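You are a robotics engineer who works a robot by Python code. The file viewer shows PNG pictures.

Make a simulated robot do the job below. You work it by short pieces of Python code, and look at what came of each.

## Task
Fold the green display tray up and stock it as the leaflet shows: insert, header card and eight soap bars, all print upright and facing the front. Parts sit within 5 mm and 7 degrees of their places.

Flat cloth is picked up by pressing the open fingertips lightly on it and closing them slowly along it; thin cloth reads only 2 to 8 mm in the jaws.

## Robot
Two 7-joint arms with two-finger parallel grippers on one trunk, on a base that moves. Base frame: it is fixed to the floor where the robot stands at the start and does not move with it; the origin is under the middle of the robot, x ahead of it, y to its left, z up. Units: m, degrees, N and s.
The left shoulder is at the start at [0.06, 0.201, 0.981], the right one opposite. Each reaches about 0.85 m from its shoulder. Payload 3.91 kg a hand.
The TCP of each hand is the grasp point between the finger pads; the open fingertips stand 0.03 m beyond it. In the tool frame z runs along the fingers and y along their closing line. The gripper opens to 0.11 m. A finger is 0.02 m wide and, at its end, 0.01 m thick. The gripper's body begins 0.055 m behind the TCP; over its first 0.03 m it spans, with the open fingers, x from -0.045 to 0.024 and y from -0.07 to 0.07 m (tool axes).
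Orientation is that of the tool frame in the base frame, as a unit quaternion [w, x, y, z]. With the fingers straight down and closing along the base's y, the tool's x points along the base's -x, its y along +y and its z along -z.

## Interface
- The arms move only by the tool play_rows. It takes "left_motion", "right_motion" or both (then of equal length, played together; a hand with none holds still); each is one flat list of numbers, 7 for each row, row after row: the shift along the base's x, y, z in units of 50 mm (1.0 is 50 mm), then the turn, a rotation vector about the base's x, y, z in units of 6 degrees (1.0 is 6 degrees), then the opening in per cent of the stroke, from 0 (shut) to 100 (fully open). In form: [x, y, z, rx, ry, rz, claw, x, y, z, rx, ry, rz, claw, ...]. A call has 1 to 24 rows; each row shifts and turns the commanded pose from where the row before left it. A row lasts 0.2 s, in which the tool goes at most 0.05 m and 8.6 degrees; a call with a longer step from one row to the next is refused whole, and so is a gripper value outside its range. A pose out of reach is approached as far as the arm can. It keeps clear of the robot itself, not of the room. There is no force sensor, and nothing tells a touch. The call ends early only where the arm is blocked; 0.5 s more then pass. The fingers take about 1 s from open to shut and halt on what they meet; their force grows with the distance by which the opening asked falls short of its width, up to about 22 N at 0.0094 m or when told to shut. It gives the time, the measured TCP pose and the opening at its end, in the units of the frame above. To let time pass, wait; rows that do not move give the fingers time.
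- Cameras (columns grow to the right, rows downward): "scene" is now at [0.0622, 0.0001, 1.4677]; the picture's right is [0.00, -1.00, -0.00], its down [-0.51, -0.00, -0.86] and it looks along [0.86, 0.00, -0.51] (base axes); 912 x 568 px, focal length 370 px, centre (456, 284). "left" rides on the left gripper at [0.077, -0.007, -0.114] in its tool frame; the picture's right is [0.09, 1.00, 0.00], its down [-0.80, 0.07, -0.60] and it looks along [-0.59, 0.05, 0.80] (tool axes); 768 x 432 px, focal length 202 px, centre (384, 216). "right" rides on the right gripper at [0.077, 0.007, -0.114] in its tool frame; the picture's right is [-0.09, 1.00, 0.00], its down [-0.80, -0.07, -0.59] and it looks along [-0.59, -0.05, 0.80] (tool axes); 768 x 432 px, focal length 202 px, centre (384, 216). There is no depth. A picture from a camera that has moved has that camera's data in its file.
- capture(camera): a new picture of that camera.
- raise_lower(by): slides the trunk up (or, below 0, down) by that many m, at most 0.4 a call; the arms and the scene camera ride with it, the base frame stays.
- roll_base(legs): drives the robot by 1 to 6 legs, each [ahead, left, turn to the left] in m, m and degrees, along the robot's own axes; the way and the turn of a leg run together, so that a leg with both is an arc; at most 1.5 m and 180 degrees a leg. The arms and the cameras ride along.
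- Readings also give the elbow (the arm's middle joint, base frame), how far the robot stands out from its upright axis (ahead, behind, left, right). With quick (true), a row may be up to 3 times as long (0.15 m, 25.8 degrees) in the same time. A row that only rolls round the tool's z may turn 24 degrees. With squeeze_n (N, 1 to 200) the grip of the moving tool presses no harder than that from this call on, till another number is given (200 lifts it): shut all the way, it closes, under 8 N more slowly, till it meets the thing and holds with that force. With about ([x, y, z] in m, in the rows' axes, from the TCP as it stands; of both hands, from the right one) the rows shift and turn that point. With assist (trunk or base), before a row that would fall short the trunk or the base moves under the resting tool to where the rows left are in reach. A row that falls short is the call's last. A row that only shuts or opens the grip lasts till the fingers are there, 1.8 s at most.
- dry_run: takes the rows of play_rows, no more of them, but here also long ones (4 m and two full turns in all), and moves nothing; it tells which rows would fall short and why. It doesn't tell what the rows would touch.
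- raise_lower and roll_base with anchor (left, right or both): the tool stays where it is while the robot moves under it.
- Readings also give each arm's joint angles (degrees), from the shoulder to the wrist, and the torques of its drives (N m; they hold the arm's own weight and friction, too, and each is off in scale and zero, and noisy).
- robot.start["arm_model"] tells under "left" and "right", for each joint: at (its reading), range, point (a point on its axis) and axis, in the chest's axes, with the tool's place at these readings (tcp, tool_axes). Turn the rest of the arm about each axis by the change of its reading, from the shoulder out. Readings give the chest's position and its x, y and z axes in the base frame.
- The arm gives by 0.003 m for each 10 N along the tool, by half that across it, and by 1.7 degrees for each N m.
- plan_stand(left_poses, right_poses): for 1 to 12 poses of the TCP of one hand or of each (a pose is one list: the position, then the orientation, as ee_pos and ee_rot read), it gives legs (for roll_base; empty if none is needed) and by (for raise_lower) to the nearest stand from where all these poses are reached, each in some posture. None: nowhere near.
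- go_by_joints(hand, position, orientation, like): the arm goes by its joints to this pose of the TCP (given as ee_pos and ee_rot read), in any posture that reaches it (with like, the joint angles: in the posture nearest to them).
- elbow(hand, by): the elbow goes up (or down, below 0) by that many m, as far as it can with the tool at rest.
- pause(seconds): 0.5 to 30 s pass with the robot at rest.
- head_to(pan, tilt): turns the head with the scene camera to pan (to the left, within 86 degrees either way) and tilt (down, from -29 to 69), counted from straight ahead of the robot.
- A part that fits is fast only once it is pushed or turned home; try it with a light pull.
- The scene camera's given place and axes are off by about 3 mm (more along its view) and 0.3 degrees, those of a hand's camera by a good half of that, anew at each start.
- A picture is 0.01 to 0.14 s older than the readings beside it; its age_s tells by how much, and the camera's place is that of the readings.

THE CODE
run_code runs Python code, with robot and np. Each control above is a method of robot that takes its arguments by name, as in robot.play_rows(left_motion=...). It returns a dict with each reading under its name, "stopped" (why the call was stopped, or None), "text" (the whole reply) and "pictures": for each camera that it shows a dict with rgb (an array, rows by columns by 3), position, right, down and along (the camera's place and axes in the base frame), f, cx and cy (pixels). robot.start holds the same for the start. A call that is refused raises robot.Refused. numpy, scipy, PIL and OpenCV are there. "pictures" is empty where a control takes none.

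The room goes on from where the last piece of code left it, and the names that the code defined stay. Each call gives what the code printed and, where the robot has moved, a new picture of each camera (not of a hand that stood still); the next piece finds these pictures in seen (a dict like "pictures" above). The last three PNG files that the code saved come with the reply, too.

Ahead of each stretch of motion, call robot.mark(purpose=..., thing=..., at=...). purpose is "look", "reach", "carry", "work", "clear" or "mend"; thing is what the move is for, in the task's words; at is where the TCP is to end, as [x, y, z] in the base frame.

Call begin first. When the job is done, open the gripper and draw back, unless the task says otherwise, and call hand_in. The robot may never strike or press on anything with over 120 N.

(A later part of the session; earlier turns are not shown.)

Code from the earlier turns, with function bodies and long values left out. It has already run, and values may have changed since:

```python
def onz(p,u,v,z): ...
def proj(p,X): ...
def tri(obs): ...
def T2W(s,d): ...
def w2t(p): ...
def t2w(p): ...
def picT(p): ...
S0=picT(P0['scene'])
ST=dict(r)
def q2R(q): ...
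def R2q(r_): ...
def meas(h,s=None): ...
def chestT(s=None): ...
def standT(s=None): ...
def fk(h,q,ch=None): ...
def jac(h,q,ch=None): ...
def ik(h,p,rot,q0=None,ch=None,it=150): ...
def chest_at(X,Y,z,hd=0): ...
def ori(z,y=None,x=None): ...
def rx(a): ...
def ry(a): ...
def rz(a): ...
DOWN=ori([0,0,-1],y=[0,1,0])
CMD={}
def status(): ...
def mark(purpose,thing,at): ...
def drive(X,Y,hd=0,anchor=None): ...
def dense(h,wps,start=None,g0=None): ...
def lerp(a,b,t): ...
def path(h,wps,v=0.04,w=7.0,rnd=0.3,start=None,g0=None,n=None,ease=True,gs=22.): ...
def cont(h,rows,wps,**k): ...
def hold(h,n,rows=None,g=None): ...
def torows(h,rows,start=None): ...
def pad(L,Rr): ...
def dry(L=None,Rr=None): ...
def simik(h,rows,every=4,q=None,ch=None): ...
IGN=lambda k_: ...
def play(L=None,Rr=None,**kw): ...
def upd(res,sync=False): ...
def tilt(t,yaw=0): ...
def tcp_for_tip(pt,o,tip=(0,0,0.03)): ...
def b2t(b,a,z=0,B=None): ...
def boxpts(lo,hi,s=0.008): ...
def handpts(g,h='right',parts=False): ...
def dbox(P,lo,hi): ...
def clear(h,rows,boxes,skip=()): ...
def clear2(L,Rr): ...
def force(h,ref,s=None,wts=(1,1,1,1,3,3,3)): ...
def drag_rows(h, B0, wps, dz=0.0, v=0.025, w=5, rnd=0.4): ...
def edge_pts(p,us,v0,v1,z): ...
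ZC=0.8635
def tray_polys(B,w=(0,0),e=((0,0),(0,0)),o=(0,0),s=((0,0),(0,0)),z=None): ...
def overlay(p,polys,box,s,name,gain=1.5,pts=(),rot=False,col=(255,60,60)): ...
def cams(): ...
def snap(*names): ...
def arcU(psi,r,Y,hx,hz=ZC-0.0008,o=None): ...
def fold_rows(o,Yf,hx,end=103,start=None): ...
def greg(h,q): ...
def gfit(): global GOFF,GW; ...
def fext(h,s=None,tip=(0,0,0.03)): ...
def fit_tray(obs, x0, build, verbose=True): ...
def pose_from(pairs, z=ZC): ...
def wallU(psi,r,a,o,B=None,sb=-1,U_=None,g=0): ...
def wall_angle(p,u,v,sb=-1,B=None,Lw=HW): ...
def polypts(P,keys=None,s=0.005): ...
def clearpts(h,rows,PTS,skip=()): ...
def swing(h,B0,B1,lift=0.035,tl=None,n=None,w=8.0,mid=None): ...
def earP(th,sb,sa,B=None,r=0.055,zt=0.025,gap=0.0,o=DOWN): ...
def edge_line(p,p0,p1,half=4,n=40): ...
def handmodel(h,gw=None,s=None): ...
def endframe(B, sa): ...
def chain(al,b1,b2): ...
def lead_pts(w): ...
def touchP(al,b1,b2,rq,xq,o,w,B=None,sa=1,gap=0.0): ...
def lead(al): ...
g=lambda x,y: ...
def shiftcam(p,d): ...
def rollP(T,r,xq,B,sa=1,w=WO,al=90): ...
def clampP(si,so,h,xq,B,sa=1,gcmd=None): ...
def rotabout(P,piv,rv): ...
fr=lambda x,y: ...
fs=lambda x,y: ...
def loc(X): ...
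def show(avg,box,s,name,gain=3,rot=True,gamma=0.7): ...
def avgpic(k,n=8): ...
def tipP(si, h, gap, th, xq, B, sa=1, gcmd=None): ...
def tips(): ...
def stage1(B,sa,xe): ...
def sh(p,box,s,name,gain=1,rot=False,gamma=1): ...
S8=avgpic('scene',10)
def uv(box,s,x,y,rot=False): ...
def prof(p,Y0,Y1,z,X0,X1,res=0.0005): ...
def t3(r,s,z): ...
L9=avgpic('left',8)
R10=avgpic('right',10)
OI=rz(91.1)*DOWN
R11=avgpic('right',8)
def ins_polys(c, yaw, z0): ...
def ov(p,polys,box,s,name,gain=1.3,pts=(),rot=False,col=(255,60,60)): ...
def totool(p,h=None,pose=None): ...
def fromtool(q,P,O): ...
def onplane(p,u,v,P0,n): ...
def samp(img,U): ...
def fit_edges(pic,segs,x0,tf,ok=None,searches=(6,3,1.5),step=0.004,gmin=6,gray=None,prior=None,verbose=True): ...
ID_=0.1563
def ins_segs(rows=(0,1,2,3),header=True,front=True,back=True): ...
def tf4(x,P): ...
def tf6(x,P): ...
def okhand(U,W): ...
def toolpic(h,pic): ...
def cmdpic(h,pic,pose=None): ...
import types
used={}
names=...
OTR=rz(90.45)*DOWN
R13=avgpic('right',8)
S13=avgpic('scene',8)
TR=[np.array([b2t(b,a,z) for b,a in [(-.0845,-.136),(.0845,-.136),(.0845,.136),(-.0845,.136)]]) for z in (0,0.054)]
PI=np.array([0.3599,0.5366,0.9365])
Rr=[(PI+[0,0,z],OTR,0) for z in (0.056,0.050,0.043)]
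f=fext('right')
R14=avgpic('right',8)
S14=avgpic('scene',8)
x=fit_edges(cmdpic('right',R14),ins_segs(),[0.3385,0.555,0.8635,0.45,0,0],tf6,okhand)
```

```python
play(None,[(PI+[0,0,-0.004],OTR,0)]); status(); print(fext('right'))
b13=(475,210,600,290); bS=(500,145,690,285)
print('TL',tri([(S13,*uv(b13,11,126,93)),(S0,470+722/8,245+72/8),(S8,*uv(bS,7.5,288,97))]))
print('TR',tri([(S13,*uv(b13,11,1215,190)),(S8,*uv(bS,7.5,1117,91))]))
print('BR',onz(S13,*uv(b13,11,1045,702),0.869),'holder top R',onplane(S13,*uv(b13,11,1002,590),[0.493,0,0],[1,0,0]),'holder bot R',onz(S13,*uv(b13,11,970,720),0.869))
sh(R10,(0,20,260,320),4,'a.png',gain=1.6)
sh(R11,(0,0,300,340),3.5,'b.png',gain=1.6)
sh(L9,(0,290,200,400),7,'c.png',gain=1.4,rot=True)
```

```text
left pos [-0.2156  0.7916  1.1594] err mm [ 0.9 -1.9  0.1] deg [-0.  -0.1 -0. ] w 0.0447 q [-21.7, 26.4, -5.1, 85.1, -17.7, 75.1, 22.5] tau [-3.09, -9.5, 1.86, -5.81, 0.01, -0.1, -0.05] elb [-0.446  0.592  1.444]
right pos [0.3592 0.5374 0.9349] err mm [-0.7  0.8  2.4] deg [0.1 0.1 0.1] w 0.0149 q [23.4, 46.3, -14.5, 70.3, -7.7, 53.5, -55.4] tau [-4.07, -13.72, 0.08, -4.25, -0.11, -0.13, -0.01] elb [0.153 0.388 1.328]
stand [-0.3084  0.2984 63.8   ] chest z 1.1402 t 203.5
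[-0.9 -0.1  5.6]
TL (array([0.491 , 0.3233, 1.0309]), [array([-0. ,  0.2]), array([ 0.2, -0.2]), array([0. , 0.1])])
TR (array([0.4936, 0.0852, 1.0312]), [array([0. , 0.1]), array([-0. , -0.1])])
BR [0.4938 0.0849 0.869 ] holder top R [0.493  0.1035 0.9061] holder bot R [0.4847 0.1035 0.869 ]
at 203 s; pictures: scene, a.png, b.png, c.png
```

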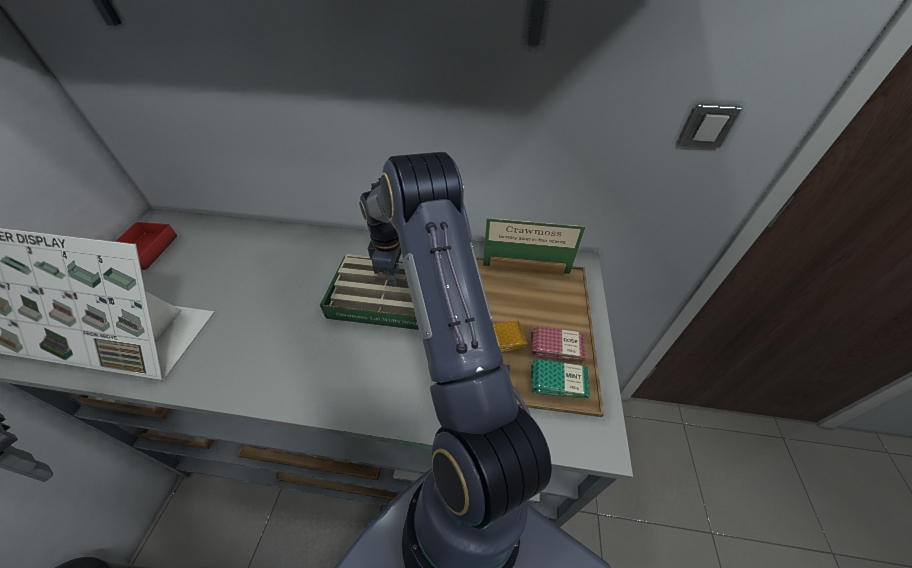

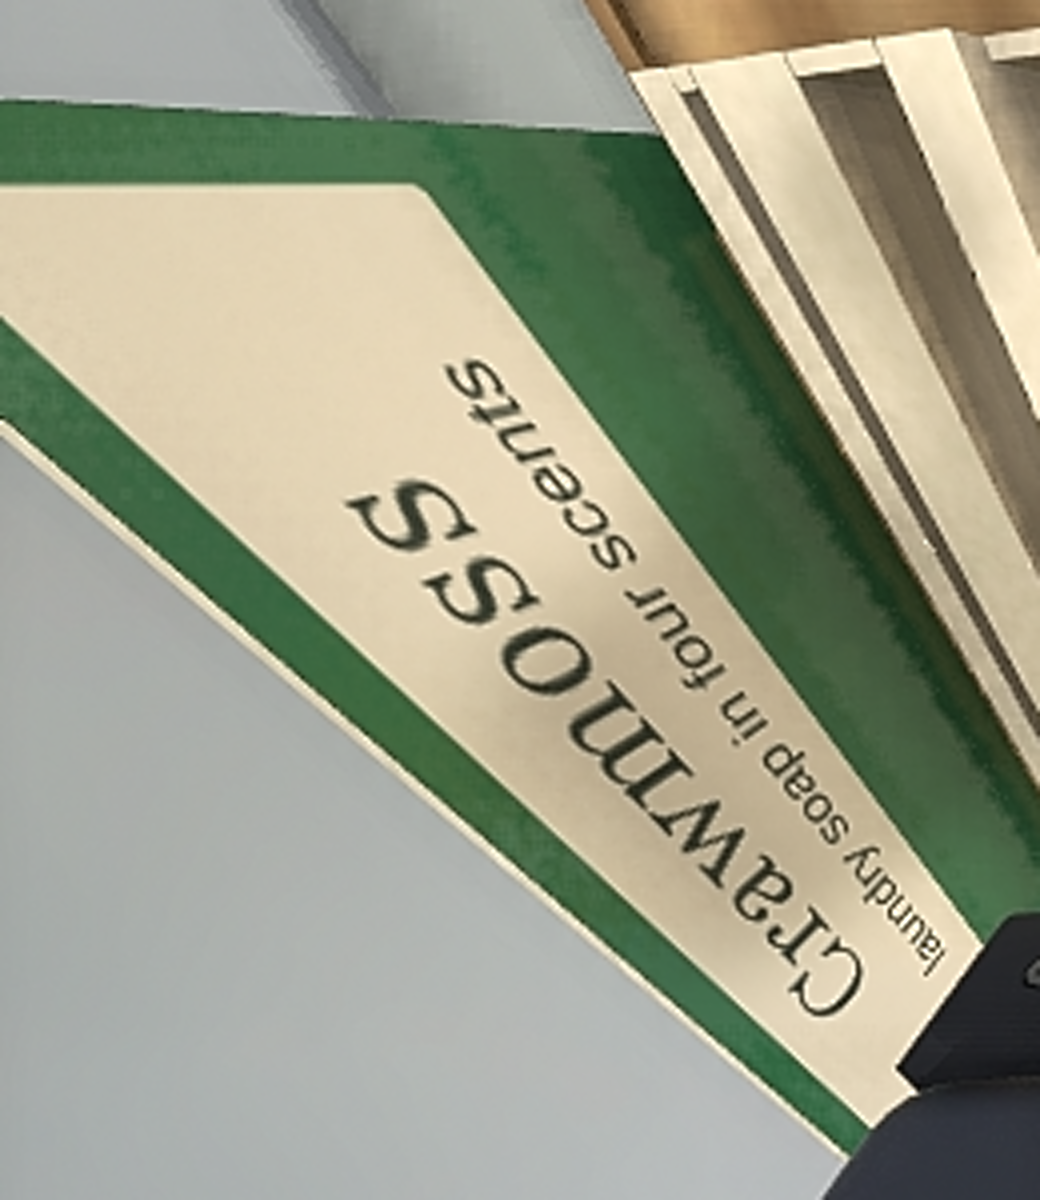

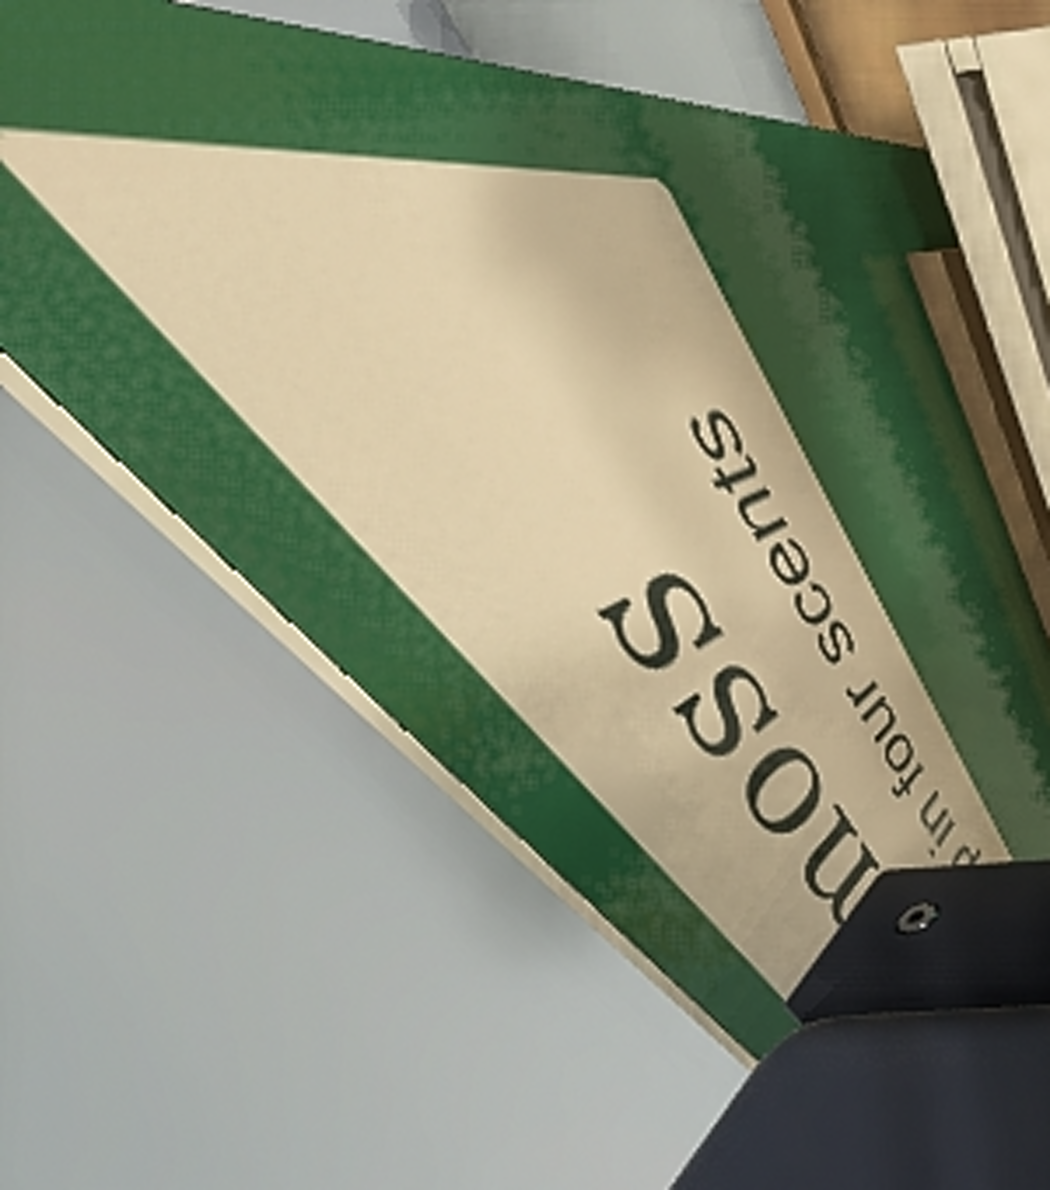

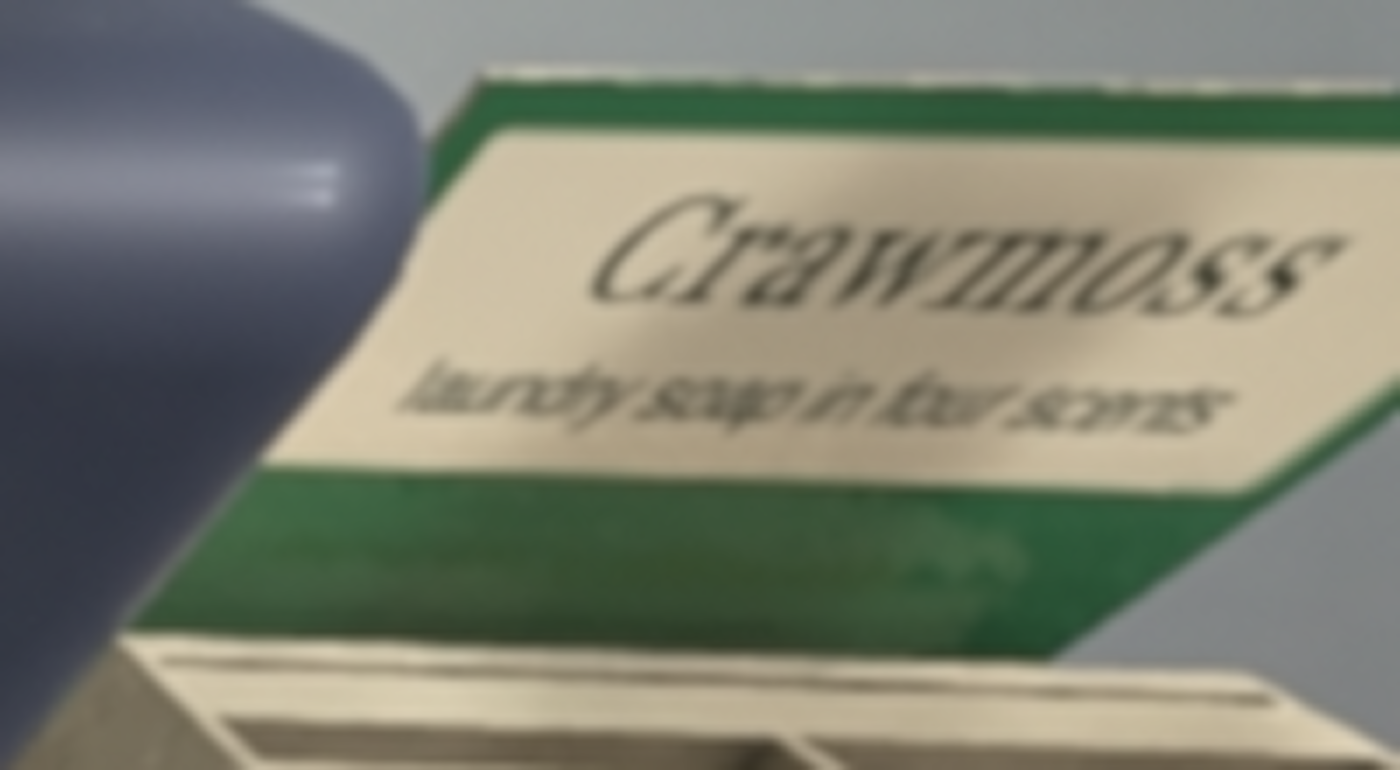

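```python
IH=[0.0315,0.0427,0.0539,0.0651]
OH=rz(90.9)*DOWN; GH=np.array([0.4953,0.184,1.021])
mark('clear','insert',PI+[0,0,0.06])
play(None,[(PI+[0,0,-0.0015],OTR,22.5)]); print(ST['right_grip_width'])
if ST['right_grip_width']<0.021: play(None,hold('right',1)); print(ST['right_grip_width'])
Rr=path('right',[(PI+[0,0,0.075],OTR,22.5),(np.array([0.46,0.29,1.082]),OH,22.5),(GH+[0,0,0.052],OH,22.5)],v=0.04,rnd=0.4)
print([r[0].round(3).tolist() for r in Rr]); dry(None,Rr)
HBOX={'hdr':((0.49,0.085,0.87),(0.497,0.324,1.031)),'wall':((0.6,0,0.8),(0.7,1.4,1.6))}
clear('right',Rr,HBOX)
```

```text
0.0251
[[0.36, 0.537, 0.954], [0.36, 0.536, 0.992], [0.37, 0.513, 1.018], [0.383, 0.479, 1.028], [0.397, 0.445, 1.038], [0.411, 0.411, 1.047], [0.425, 0.377, 1.057], [0.438, 0.343, 1.067], [0.452, 0.309, 1.075], [0.465, 0.274, 1.079], [0.477, 0.238, 1.078], [0.489, 0.202, 1.075], [0.495, 0.184, 1.073]]
dry 13 rows: every row is in reach
{('hdr', 'fing'): (0.0139, 12), ('wall', 'body'): (0.0343, 12)}
at 204 s; pictures: scene, right
```

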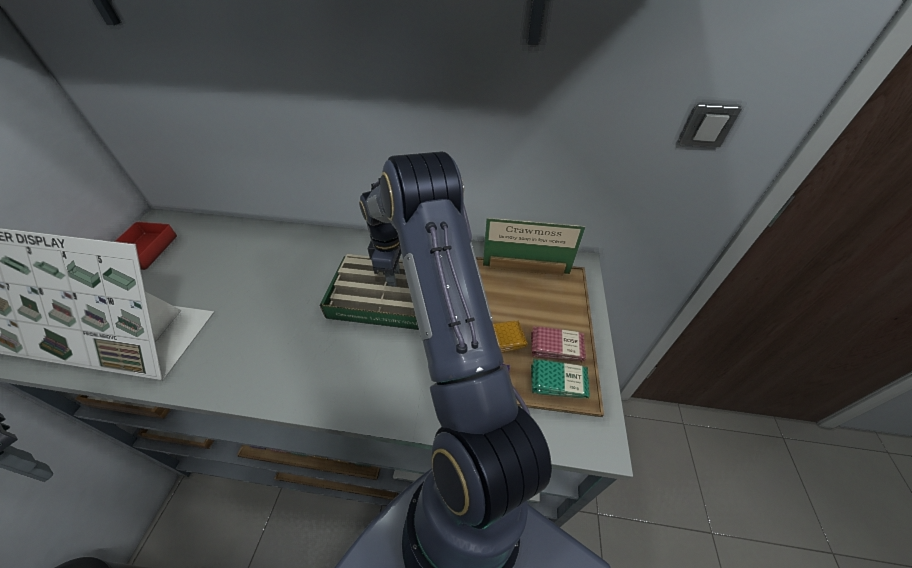

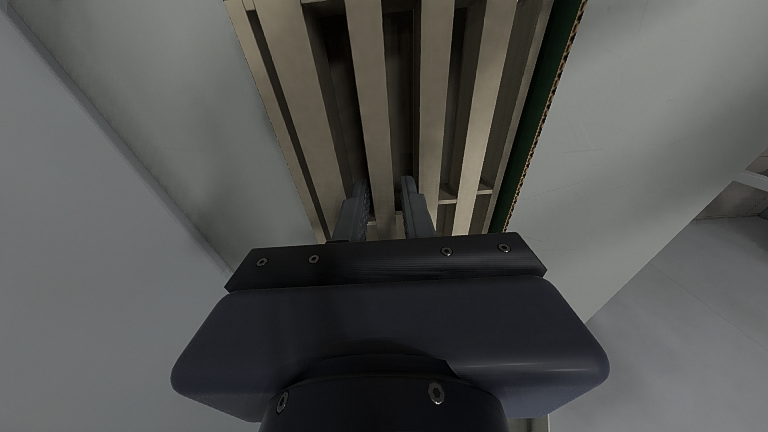

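```python
mark('reach','header card',GH)
play(None,Rr); status()
R15=avgpic('right',8); S15=avgpic('scene',8)
sh(R15,(280,0,480,240),4.5,'a.png',gain=1.5)
x=fit_edges(S15,ins_segs(rows=(1,2,3),header=False,back=False),[0.3385,0.555,0.8635,0.45],tf4,searches=(2,1.5)); print(x.round(4))
ov(S15,list(ins_polys(x[:2],x[3],x[2]-0.0015).values())+TR,(305,235,465,340),8,'b.png',gain=1.6)
```

```text
left pos [-0.2161  0.7928  1.1586] err mm [ 0.4 -0.7 -0.7] deg [0. 0. 0.] w 0.0447 q [-21.5, 26.5, -5.2, 85.1, -17.6, 75.0, 22.3] tau [-3.34, -9.94, 2.08, -5.87, -0.02, 0.03, -0.04] elb [-0.446  0.592  1.444]
right pos [0.4967 0.1846 1.0729] err mm [ 1.4  0.6 -0.1] deg [ 0.2  0.2 -0.3] w 0.0251 q [63.1, 40.2, -14.9, 38.3, 4.1, 83.2, -99.8] tau [-2.66, -19.28, -0.55, -6.46, -0.15, -0.06, 0.01] elb [0.186 0.232 1.315]
stand [-0.3084  0.2984 63.8   ] chest z 1.1404 t 207.3
n 418 rms px 0.15 per seg {0: 0.08, 1: 0.02, 2: 0.04, 3: 0.28, 4: 0.01, 5: 0.15, 6: 0.19, 7: 0.08, 8: 0.07, 9: 0.08, 10: 0.23, 11: 0.2, 12: 0.12, 13: 0.37, 14: 0.06, 15: 0.06, 16: -0.07, 17: 0.1, 18: -0.03, 19: 0.19, 20: 0.18, 21: 0.06, 22: 0.35}
[0.3371 0.5518 0.8661 0.3777]
at 207 s; pictures: scene, right, a.png, b.png
```

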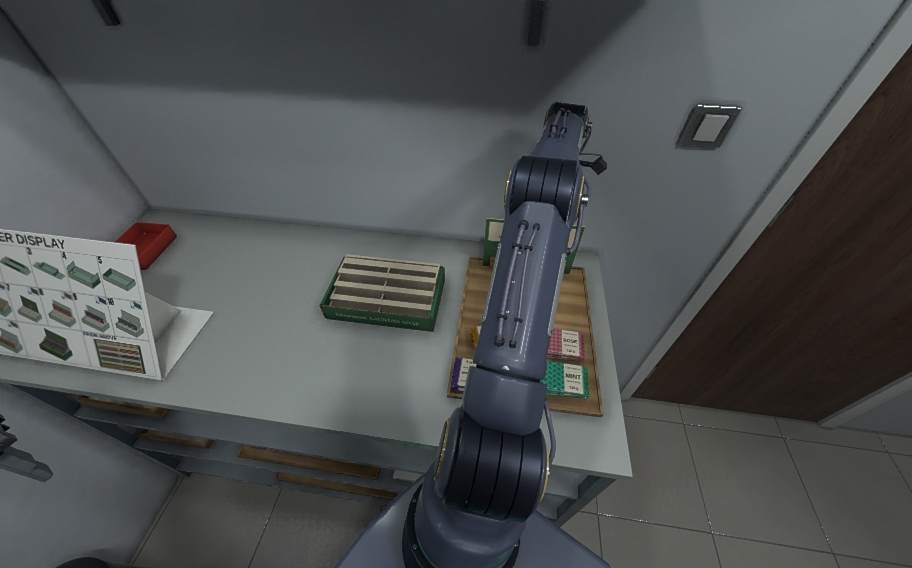

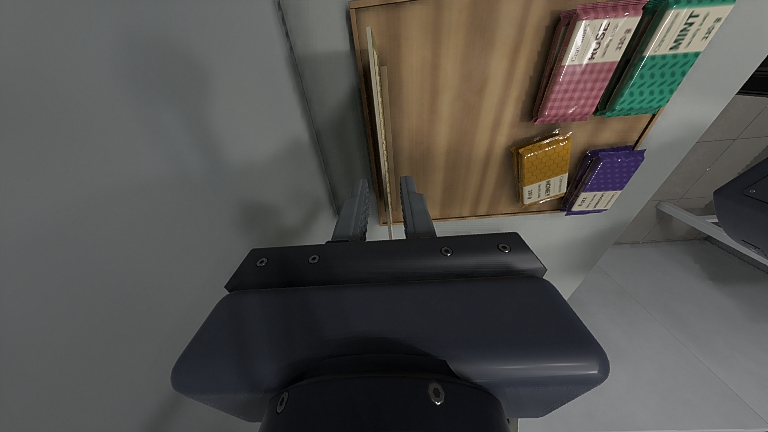

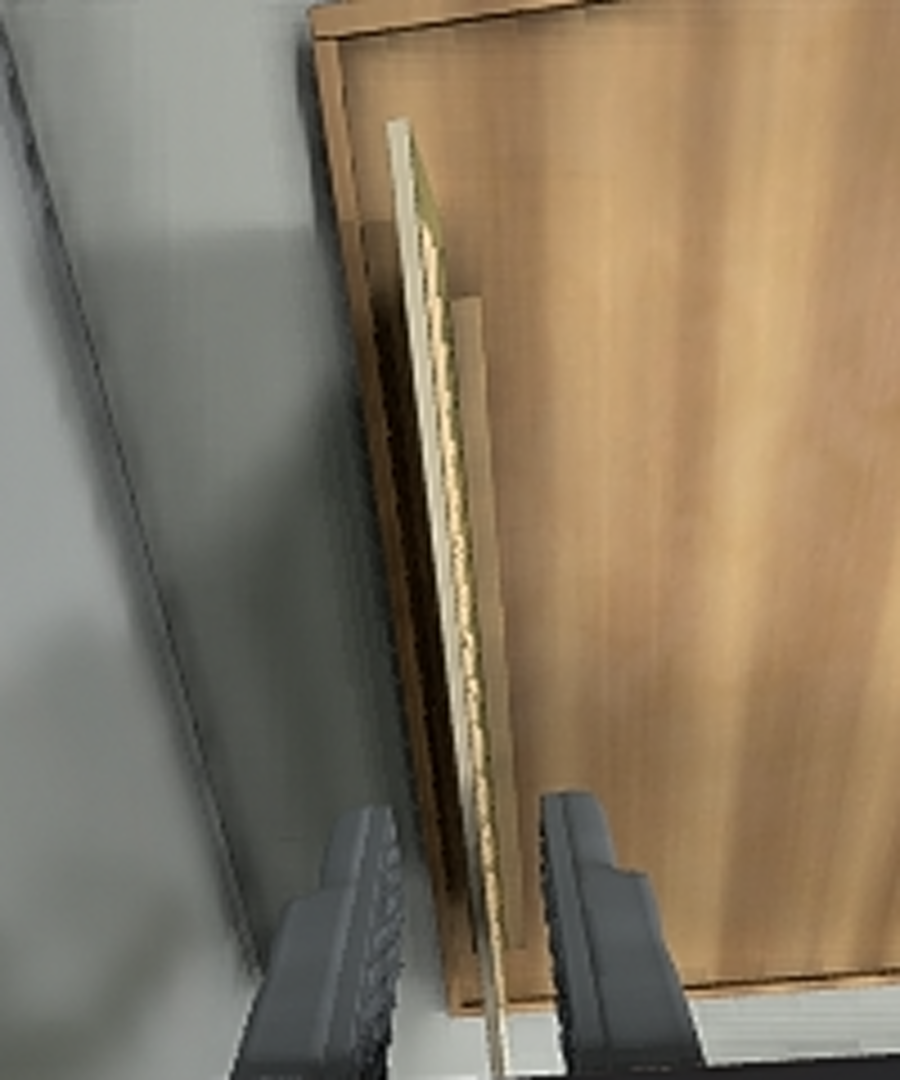

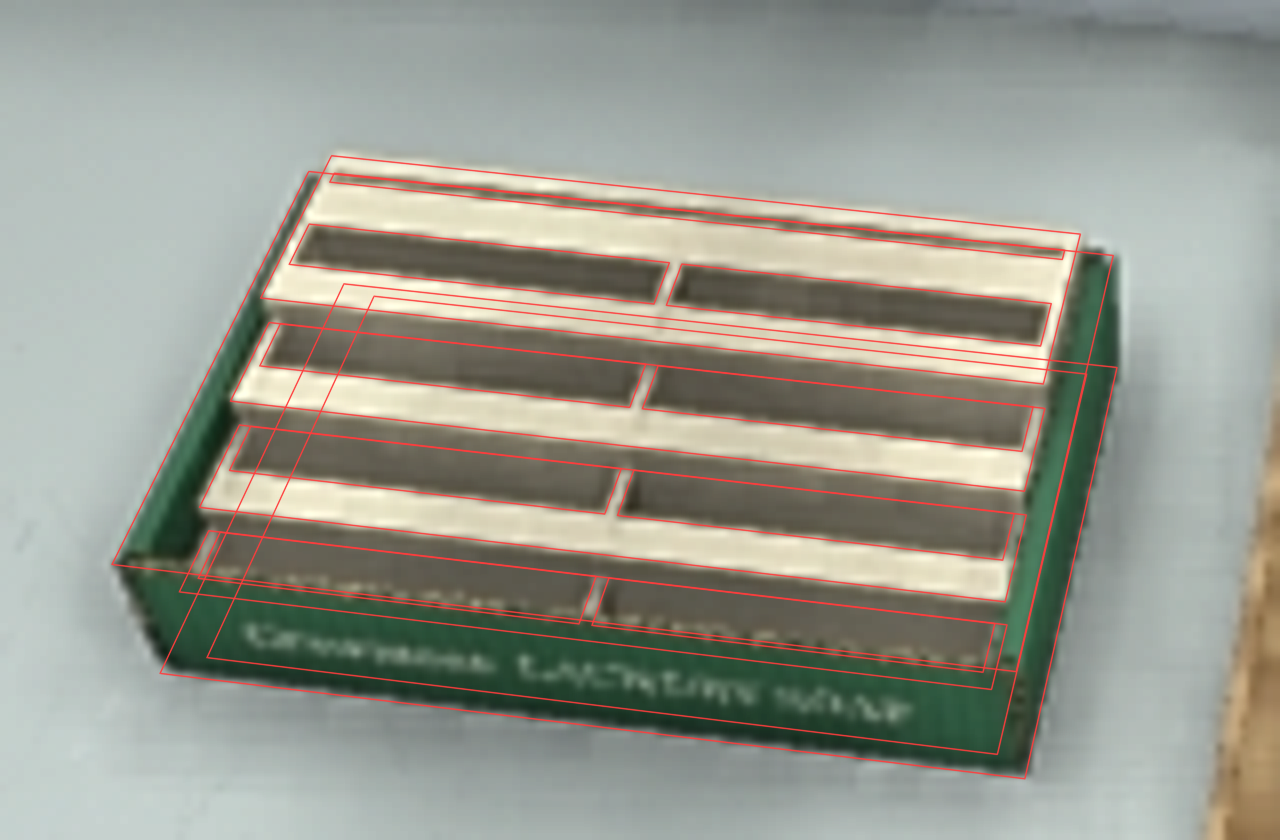

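```python
C15=cmdpic('right',R15); b=(280,0,480,240)
sh(R15,(355,15,405,115),14,'a.png',gain=1.6)
sh(R15,(365,110,415,210),14,'b.png',gain=1.6)
for x_,y_,z in [(386,121,1.031),(408,118,1.031),(457,780,1.031),(470,780,1.031),(453,299,0.912),(481,296,0.912),(443,232,0.8695)]: print(onz(C15,*uv(b,4.5,x_,y_),z).round(4))
```

```text
[0.4985 0.088  1.031 ]
[0.4957 0.0879 1.031 ]
[0.4966 0.1777 1.031 ]
[0.4942 0.1779 1.031 ]
[0.4931 0.1064 0.912 ]
[0.4862 0.1063 0.912 ]
[0.4951 0.0915 0.8695]
at 207 s; pictures: a.png, b.png
```

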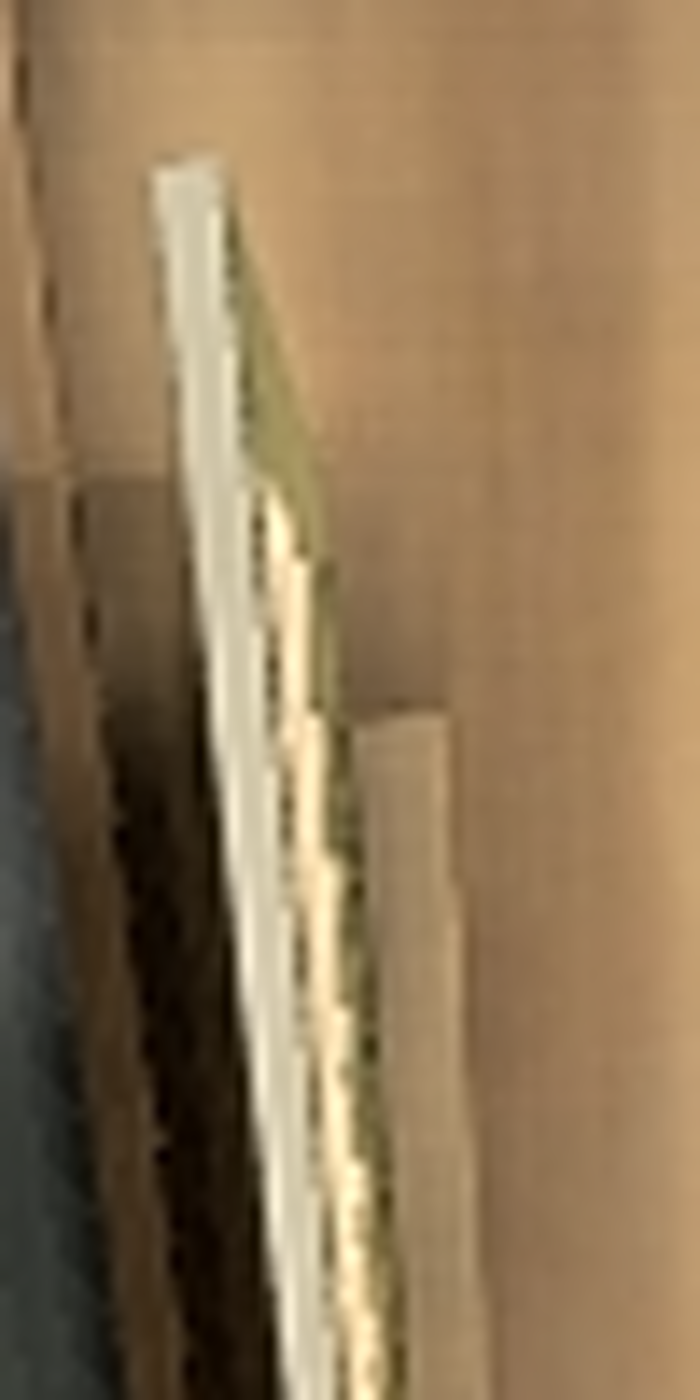

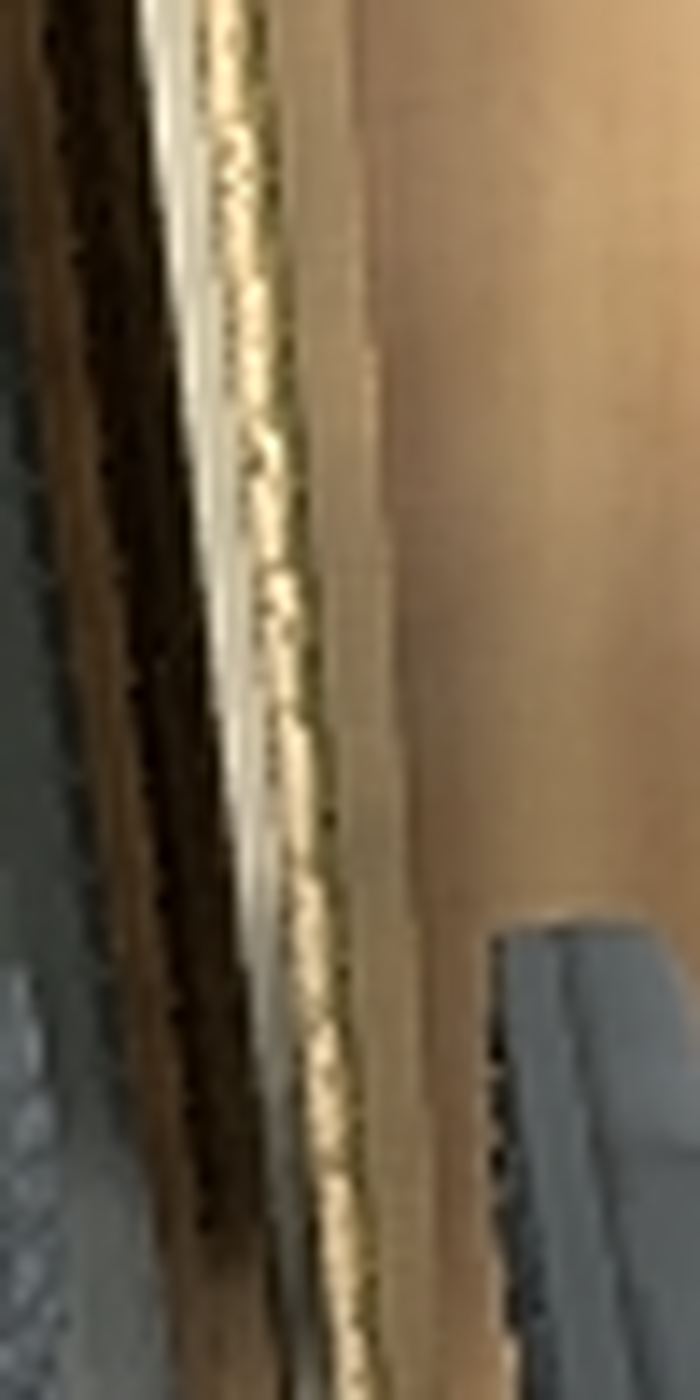

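```python
OH=rz(91.1)*DOWN; GH=np.array([0.4957,0.184,1.021])
play(None,path('right',[(GH,OH,14)],v=0.022))
play(None,hold('right',1,g=0)); status(); print(fext('right'))
R16=avgpic('right',6)
# where the card has to go
IC=np.array([0.3390,0.5543]); IYAW=0.42
def i2t(a,b,z=0): return np.array([*IC,ZC])+rz(IYAW).apply([a-ID_/2,b,z])
OHS=rz(90+IYAW)*DOWN
PH=i2t(0.1464,-0.0202,IH[3])+[0,0,1.021-0.8695]; print(PH)
Rr=path('right',[(GH+[0,0,0.06],OH,0),(np.array([0.455,0.25,1.108]),OH,0),(PH+[0,-0.01,0.028],OHS,0),(PH+[0,0,0.005],OHS,0)],v=0.03,rnd=0.35)
print([r[0].round(3).tolist() for r in Rr]); dry(None,Rr)
sh(R16,(330,0,440,200),5,'a.png',gain=1.6)
```

```text
left pos [-0.216   0.7926  1.1586] err mm [ 0.4 -0.8 -0.7] deg [0. 0. 0.] w 0.0447 q [-21.6, 26.5, -5.2, 85.1, -17.6, 75.0, 22.4] tau [-3.46, -10.0, 2.29, -5.67, 0.01, 0.06, -0.06] elb [-0.443  0.591  1.447]
right pos [0.4959 0.1845 1.0226] err mm [0.2 0.5 1.6] deg [ 0.   0.  -0.1] w 0.0024 q [63.7, 42.8, -14.4, 42.8, 4.2, 76.0, -100.4] tau [-2.34, -18.75, -0.33, -7.15, -0.03, -0.11, 0.0] elb [0.194 0.229 1.307]
stand [-0.3084  0.2984 63.7   ] chest z 1.1404 t 209.3
[-0.8 -0.  -0.1]
[0.4074 0.5346 1.0801]
[[0.496, 0.184, 1.036], [0.495, 0.184, 1.065], [0.487, 0.199, 1.087], [0.472, 0.222, 1.097], [0.459, 0.247, 1.105], [0.451, 0.274, 1.108], [0.446, 0.303, 1.108], [0.441, 0.332, 1.108], [0.436, 0.361, 1.108], [0.431, 0.389, 1.108], [0.426, 0.418, 1.108], [0.421, 0.447, 1.108], [0.416, 0.476, 1.108], [0.411, 0.504, 1.108], [0.407, 0.529, 1.098], [0.407, 0.535, 1.085]]
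dry 16 rows: every row is in reach
at 209 s; pictures: scene, right, a.png
```

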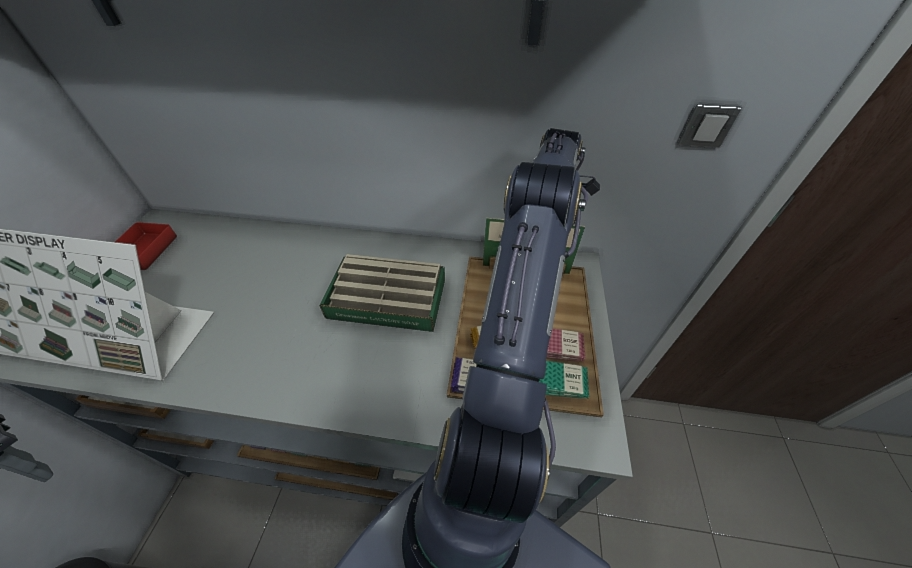

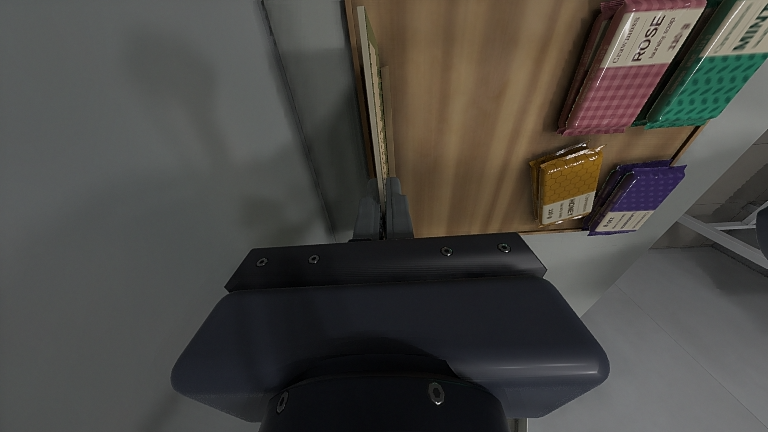

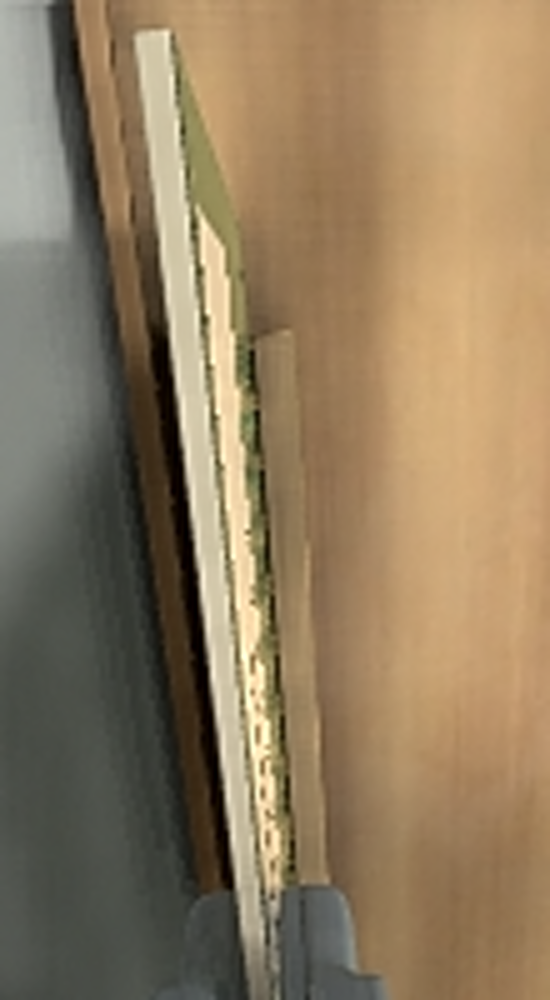

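```python
Rr=[(GH+[0,0,z],OH,0) for z in (0.012,0.034,0.056)]
Rr=cont('right',Rr,[(GH+[-0.004,0.006,0.078],OH,0),(np.array([0.452,0.26,1.108]),OH,0),(PH+[0,-0.008,0.028],OHS,0),(PH+[0,0,0.005],OHS,0)],v=0.03,rnd=0.35)
print([r[0].round(3).tolist() for r in Rr]); dry(None,Rr)
mark('carry','header card',PH-[0,0,0.04])
play(None,Rr); status(); print(fext('right'))
R17=avgpic('right',10); S17=avgpic('scene',8)
sh(R17,(340,10,480,190),7,'a.png',gain=1.6)
sh(S17,(305,200,465,340),8,'b.png',gain=1.6)
```

```text
[[0.496, 0.184, 1.033], [0.496, 0.184, 1.055], [0.496, 0.184, 1.077], [0.493, 0.188, 1.09], [0.481, 0.208, 1.101], [0.468, 0.232, 1.104], [0.456, 0.258, 1.107], [0.448, 0.285, 1.108], [0.443, 0.312, 1.108], [0.439, 0.34, 1.108], [0.434, 0.368, 1.108], [0.429, 0.396, 1.108], [0.425, 0.424, 1.108], [0.42, 0.451, 1.108], [0.415, 0.479, 1.108], [0.411, 0.507, 1.108], [0.407, 0.53, 1.098], [0.407, 0.535, 1.085]]
dry 18 rows: every row is in reach
left pos [-0.2159  0.7925  1.1587] err mm [ 0.5 -0.9 -0.6] deg [0. 0. 0.] w 0.0447 q [-21.7, 26.4, -5.1, 85.3, -17.7, 75.0, 22.5] tau [-3.41, -10.29, 1.96, -5.94, -0.01, 0.03, -0.03] elb [-0.443  0.591  1.447]
right pos [0.407  0.5343 1.0846] err mm [-0.4 -0.3 -0.5] deg [0.  0.  0.1] w 0.0022 q [23.5, 41.1, -13.2, 49.5, -8.3, 79.1, -58.7] tau [-5.51, -17.37, 0.75, -6.42, -0.04, -0.05, 0.02] elb [0.143 0.371 1.349]
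stand [-0.3084  0.2984 63.7   ] chest z 1.1405 t 213.3
[-0.1 -0.3 -1.3]
at 213 s; pictures: scene, right, a.png, b.png
```

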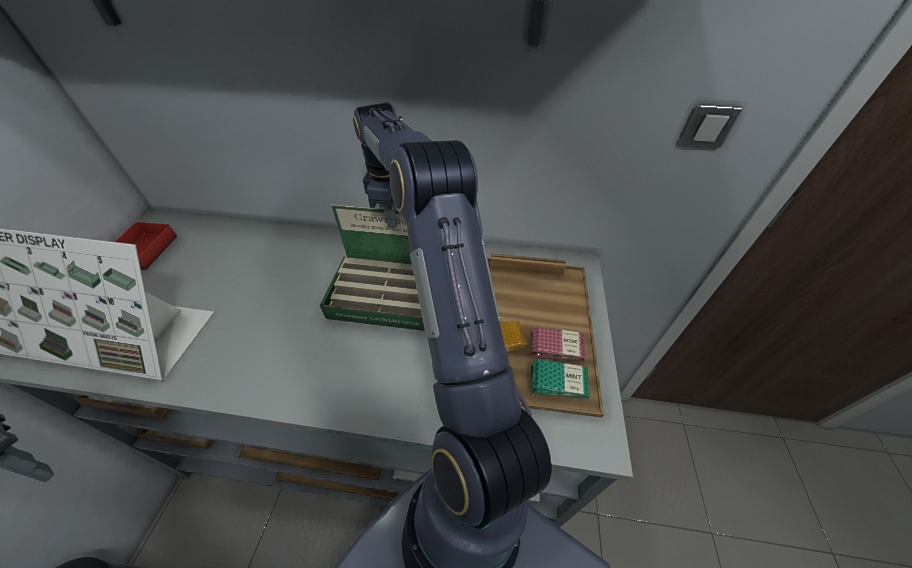

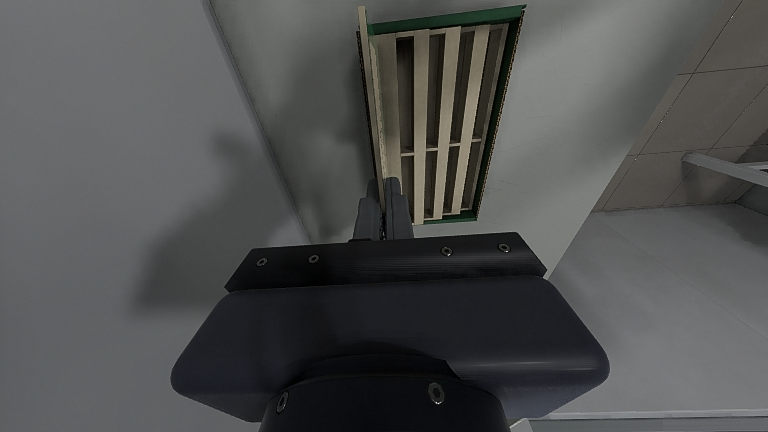

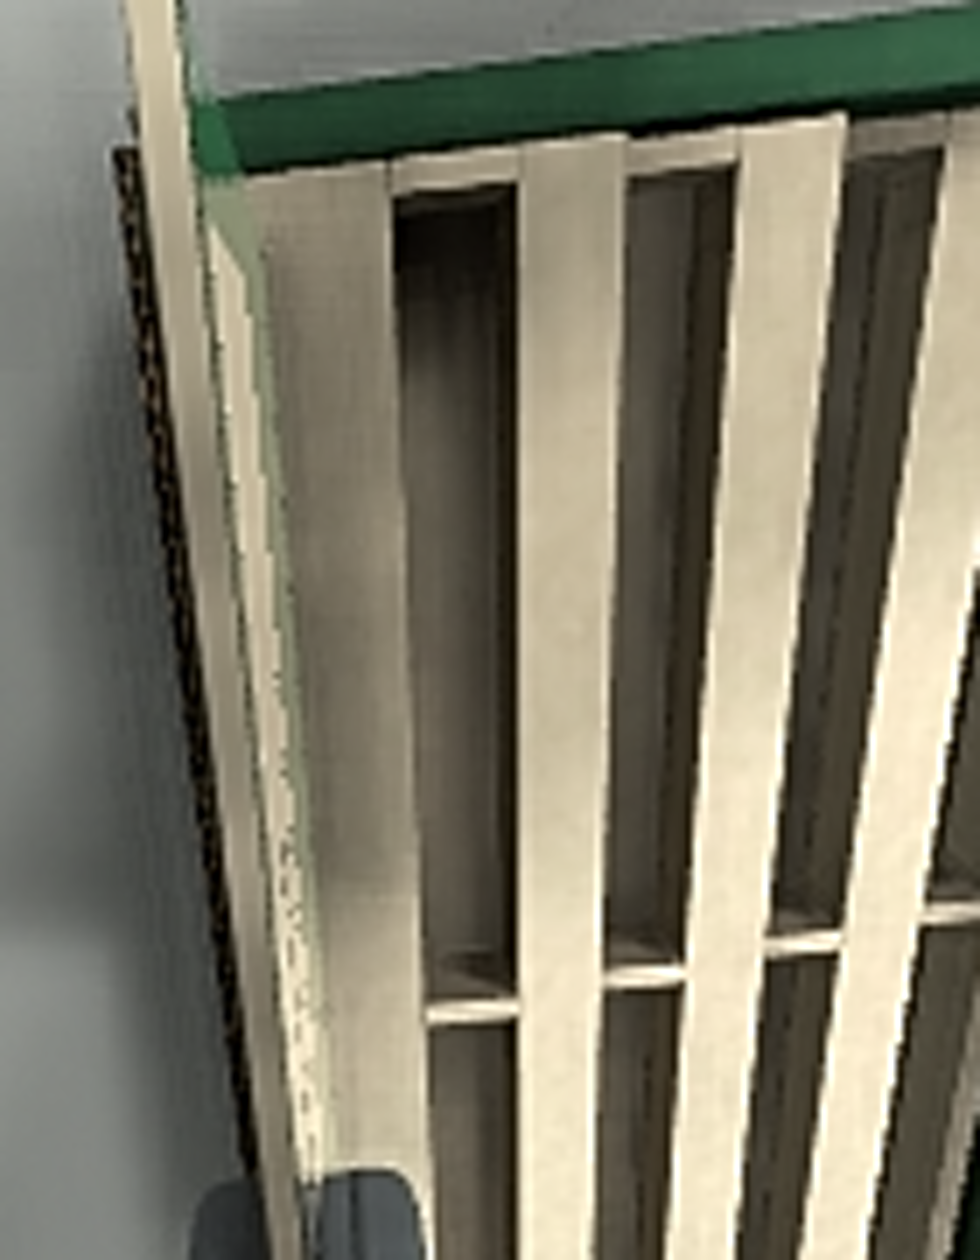

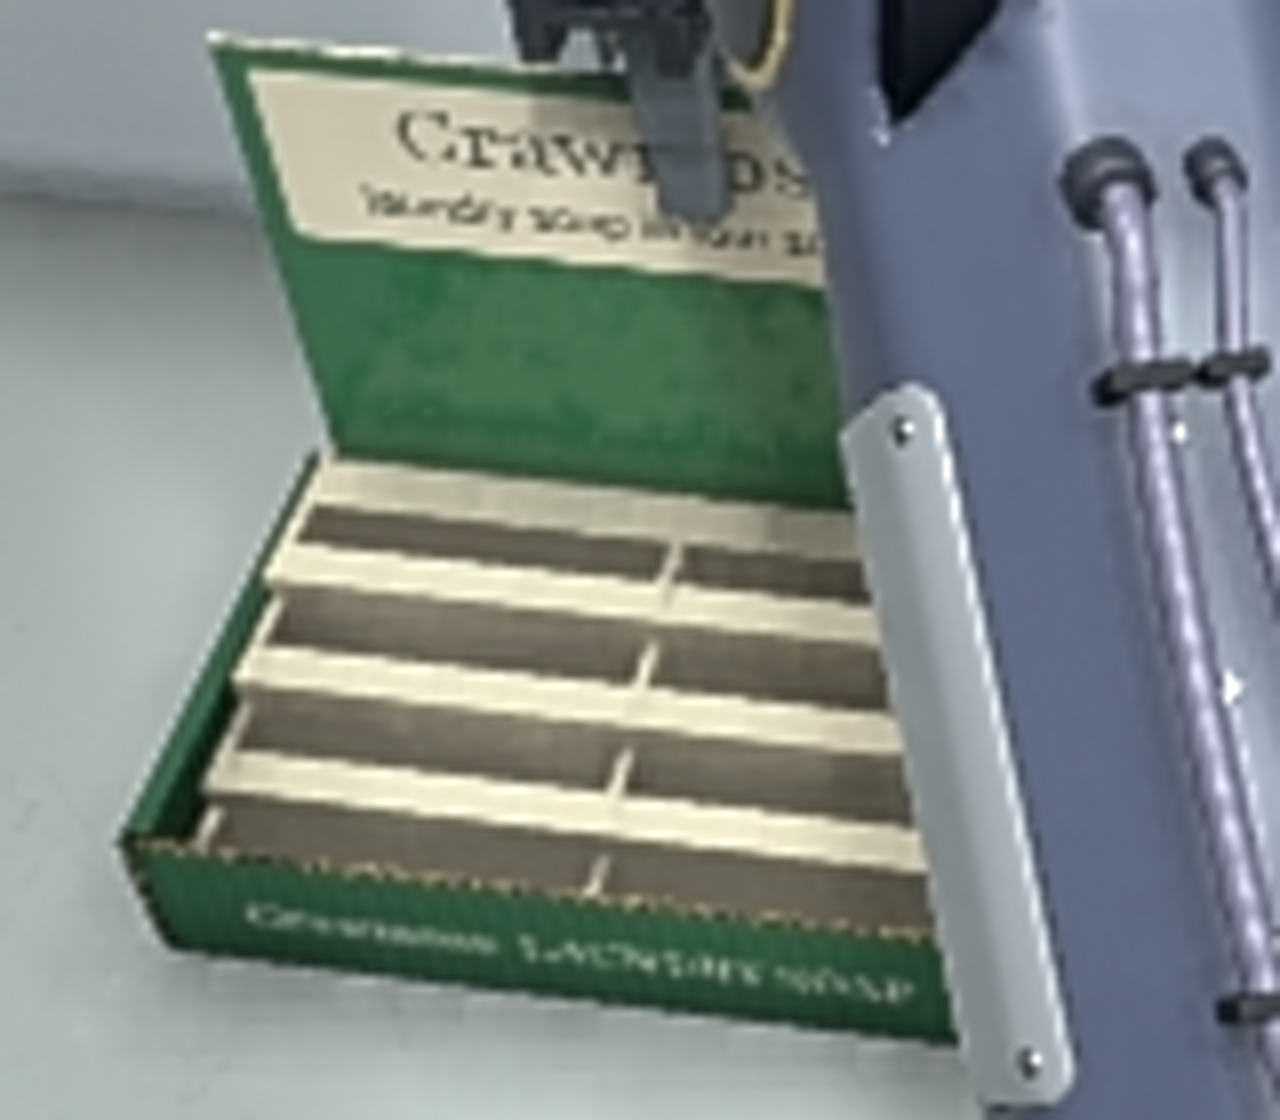

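```python
C17=cmdpic('right',R17)
ok17=lambda U,W:(U[:,1]<172)|((U[:,1]<228)&(U[:,0]>416))
sg=ins_segs(rows=(1,2,3),header=False,back=False)
x=fit_edges(C17,sg,[0.339,0.558,0.8635,0.42],tf4,ok17,searches=(3,2,1.5)); print(x.round(4))
x6=fit_edges(C17,sg,[*x,0,0],tf6,ok17,searches=(2,1.5)); print(x6.round(4))
# profiles across the card's lower edge, in the insert's frame at its top plane
import matplotlib; matplotlib.use('Agg'); import matplotlib.pyplot as plt
fig,ax=plt.subplots(3,1,figsize=(12,11)); A_=np.arange(0.115,0.17,0.0002)
for b0_,b1_ in [(-0.105,-0.085),(-0.08,-0.06),(-0.055,-0.035),(-0.03,-0.01),(0.0,0.02)]:
    G=np.array([[(a-ID_/2,bb,IH[3]) for bb in np.linspace(b0_,b1_,25)] for a in A_]); U_=proj(C17,tf4(x,G.reshape(-1,3))).reshape(len(A_),25,2)
    c_=[samp(C17['rgb'][...,k],U_).mean(1) for k in range(3)]
    ax[0].plot(A_,np.mean(c_,0),label=str(b0_)); ax[1].plot(A_,c_[1]-c_[0]); ax[2].plot(A_,c_[1]/c_[0])
for a in ax:
    for v in (0.1248,0.1443,0.1485): a.axvline(v,c='k',lw=.5)
    a.set_xticks(np.arange(0.115,0.17,0.005)); a.grid(alpha=.3)
ax[0].legend(); plt.tight_layout(); plt.savefig('a.png',dpi=90); plt.close()
P4={k:v for k,v in ins_polys(x[:2],x[3],x[2]-0.0015).items() if k in('hs','R3','top3')}
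ov(C17,P4,(355,20,420,75),18,'b.png',gain=1.7)
```

```text
n 371 rms px 0.25 per seg {0: 0.06, 1: -0.23, 2: -0.12, 3: 1.24, 4: 0.15, 5: -0.24, 6: 0.78, 7: -0.09, 8: -0.1, 9: -0.06, 10: 1.24, 11: 0.38, 12: -0.34, 13: 0.95, 14: -0.08, 15: 0.11, 16: -0.06, 17: 0.19, 18: -0.1, 19: 1.01, 20: 0.41, 21: -0.42}
[0.3396 0.5549 0.8661 0.5591]
n 372 rms px 0.16 per seg {0: -0.08, 1: -0.07, 2: -0.03, 3: 0.49, 4: 0.03, 5: -0.1, 6: 0.14, 7: -0.01, 8: -0.1, 9: -0.08, 10: 0.28, 11: 0.15, 12: -0.08, 13: 0.08, 14: 0.04, 15: 0.05, 16: -0.14, 17: 0.18, 18: -0.27, 19: -0.19, 20: 0.06, 21: -0.02}
[ 0.338   0.5552  0.8635  0.6275 -0.2792  1.1111]
Traceback (most recent call last):
  File "code107", line 7, in <module>
    import matplotlib; matplotlib.use('Agg'); import matplotlib.pyplot as plt
    ^^^^^^^^^^^^^^^^^
ModuleNotFoundError: No module named 'matplotlib'
at 213 s; pictures: none, as the robot has not moved
```

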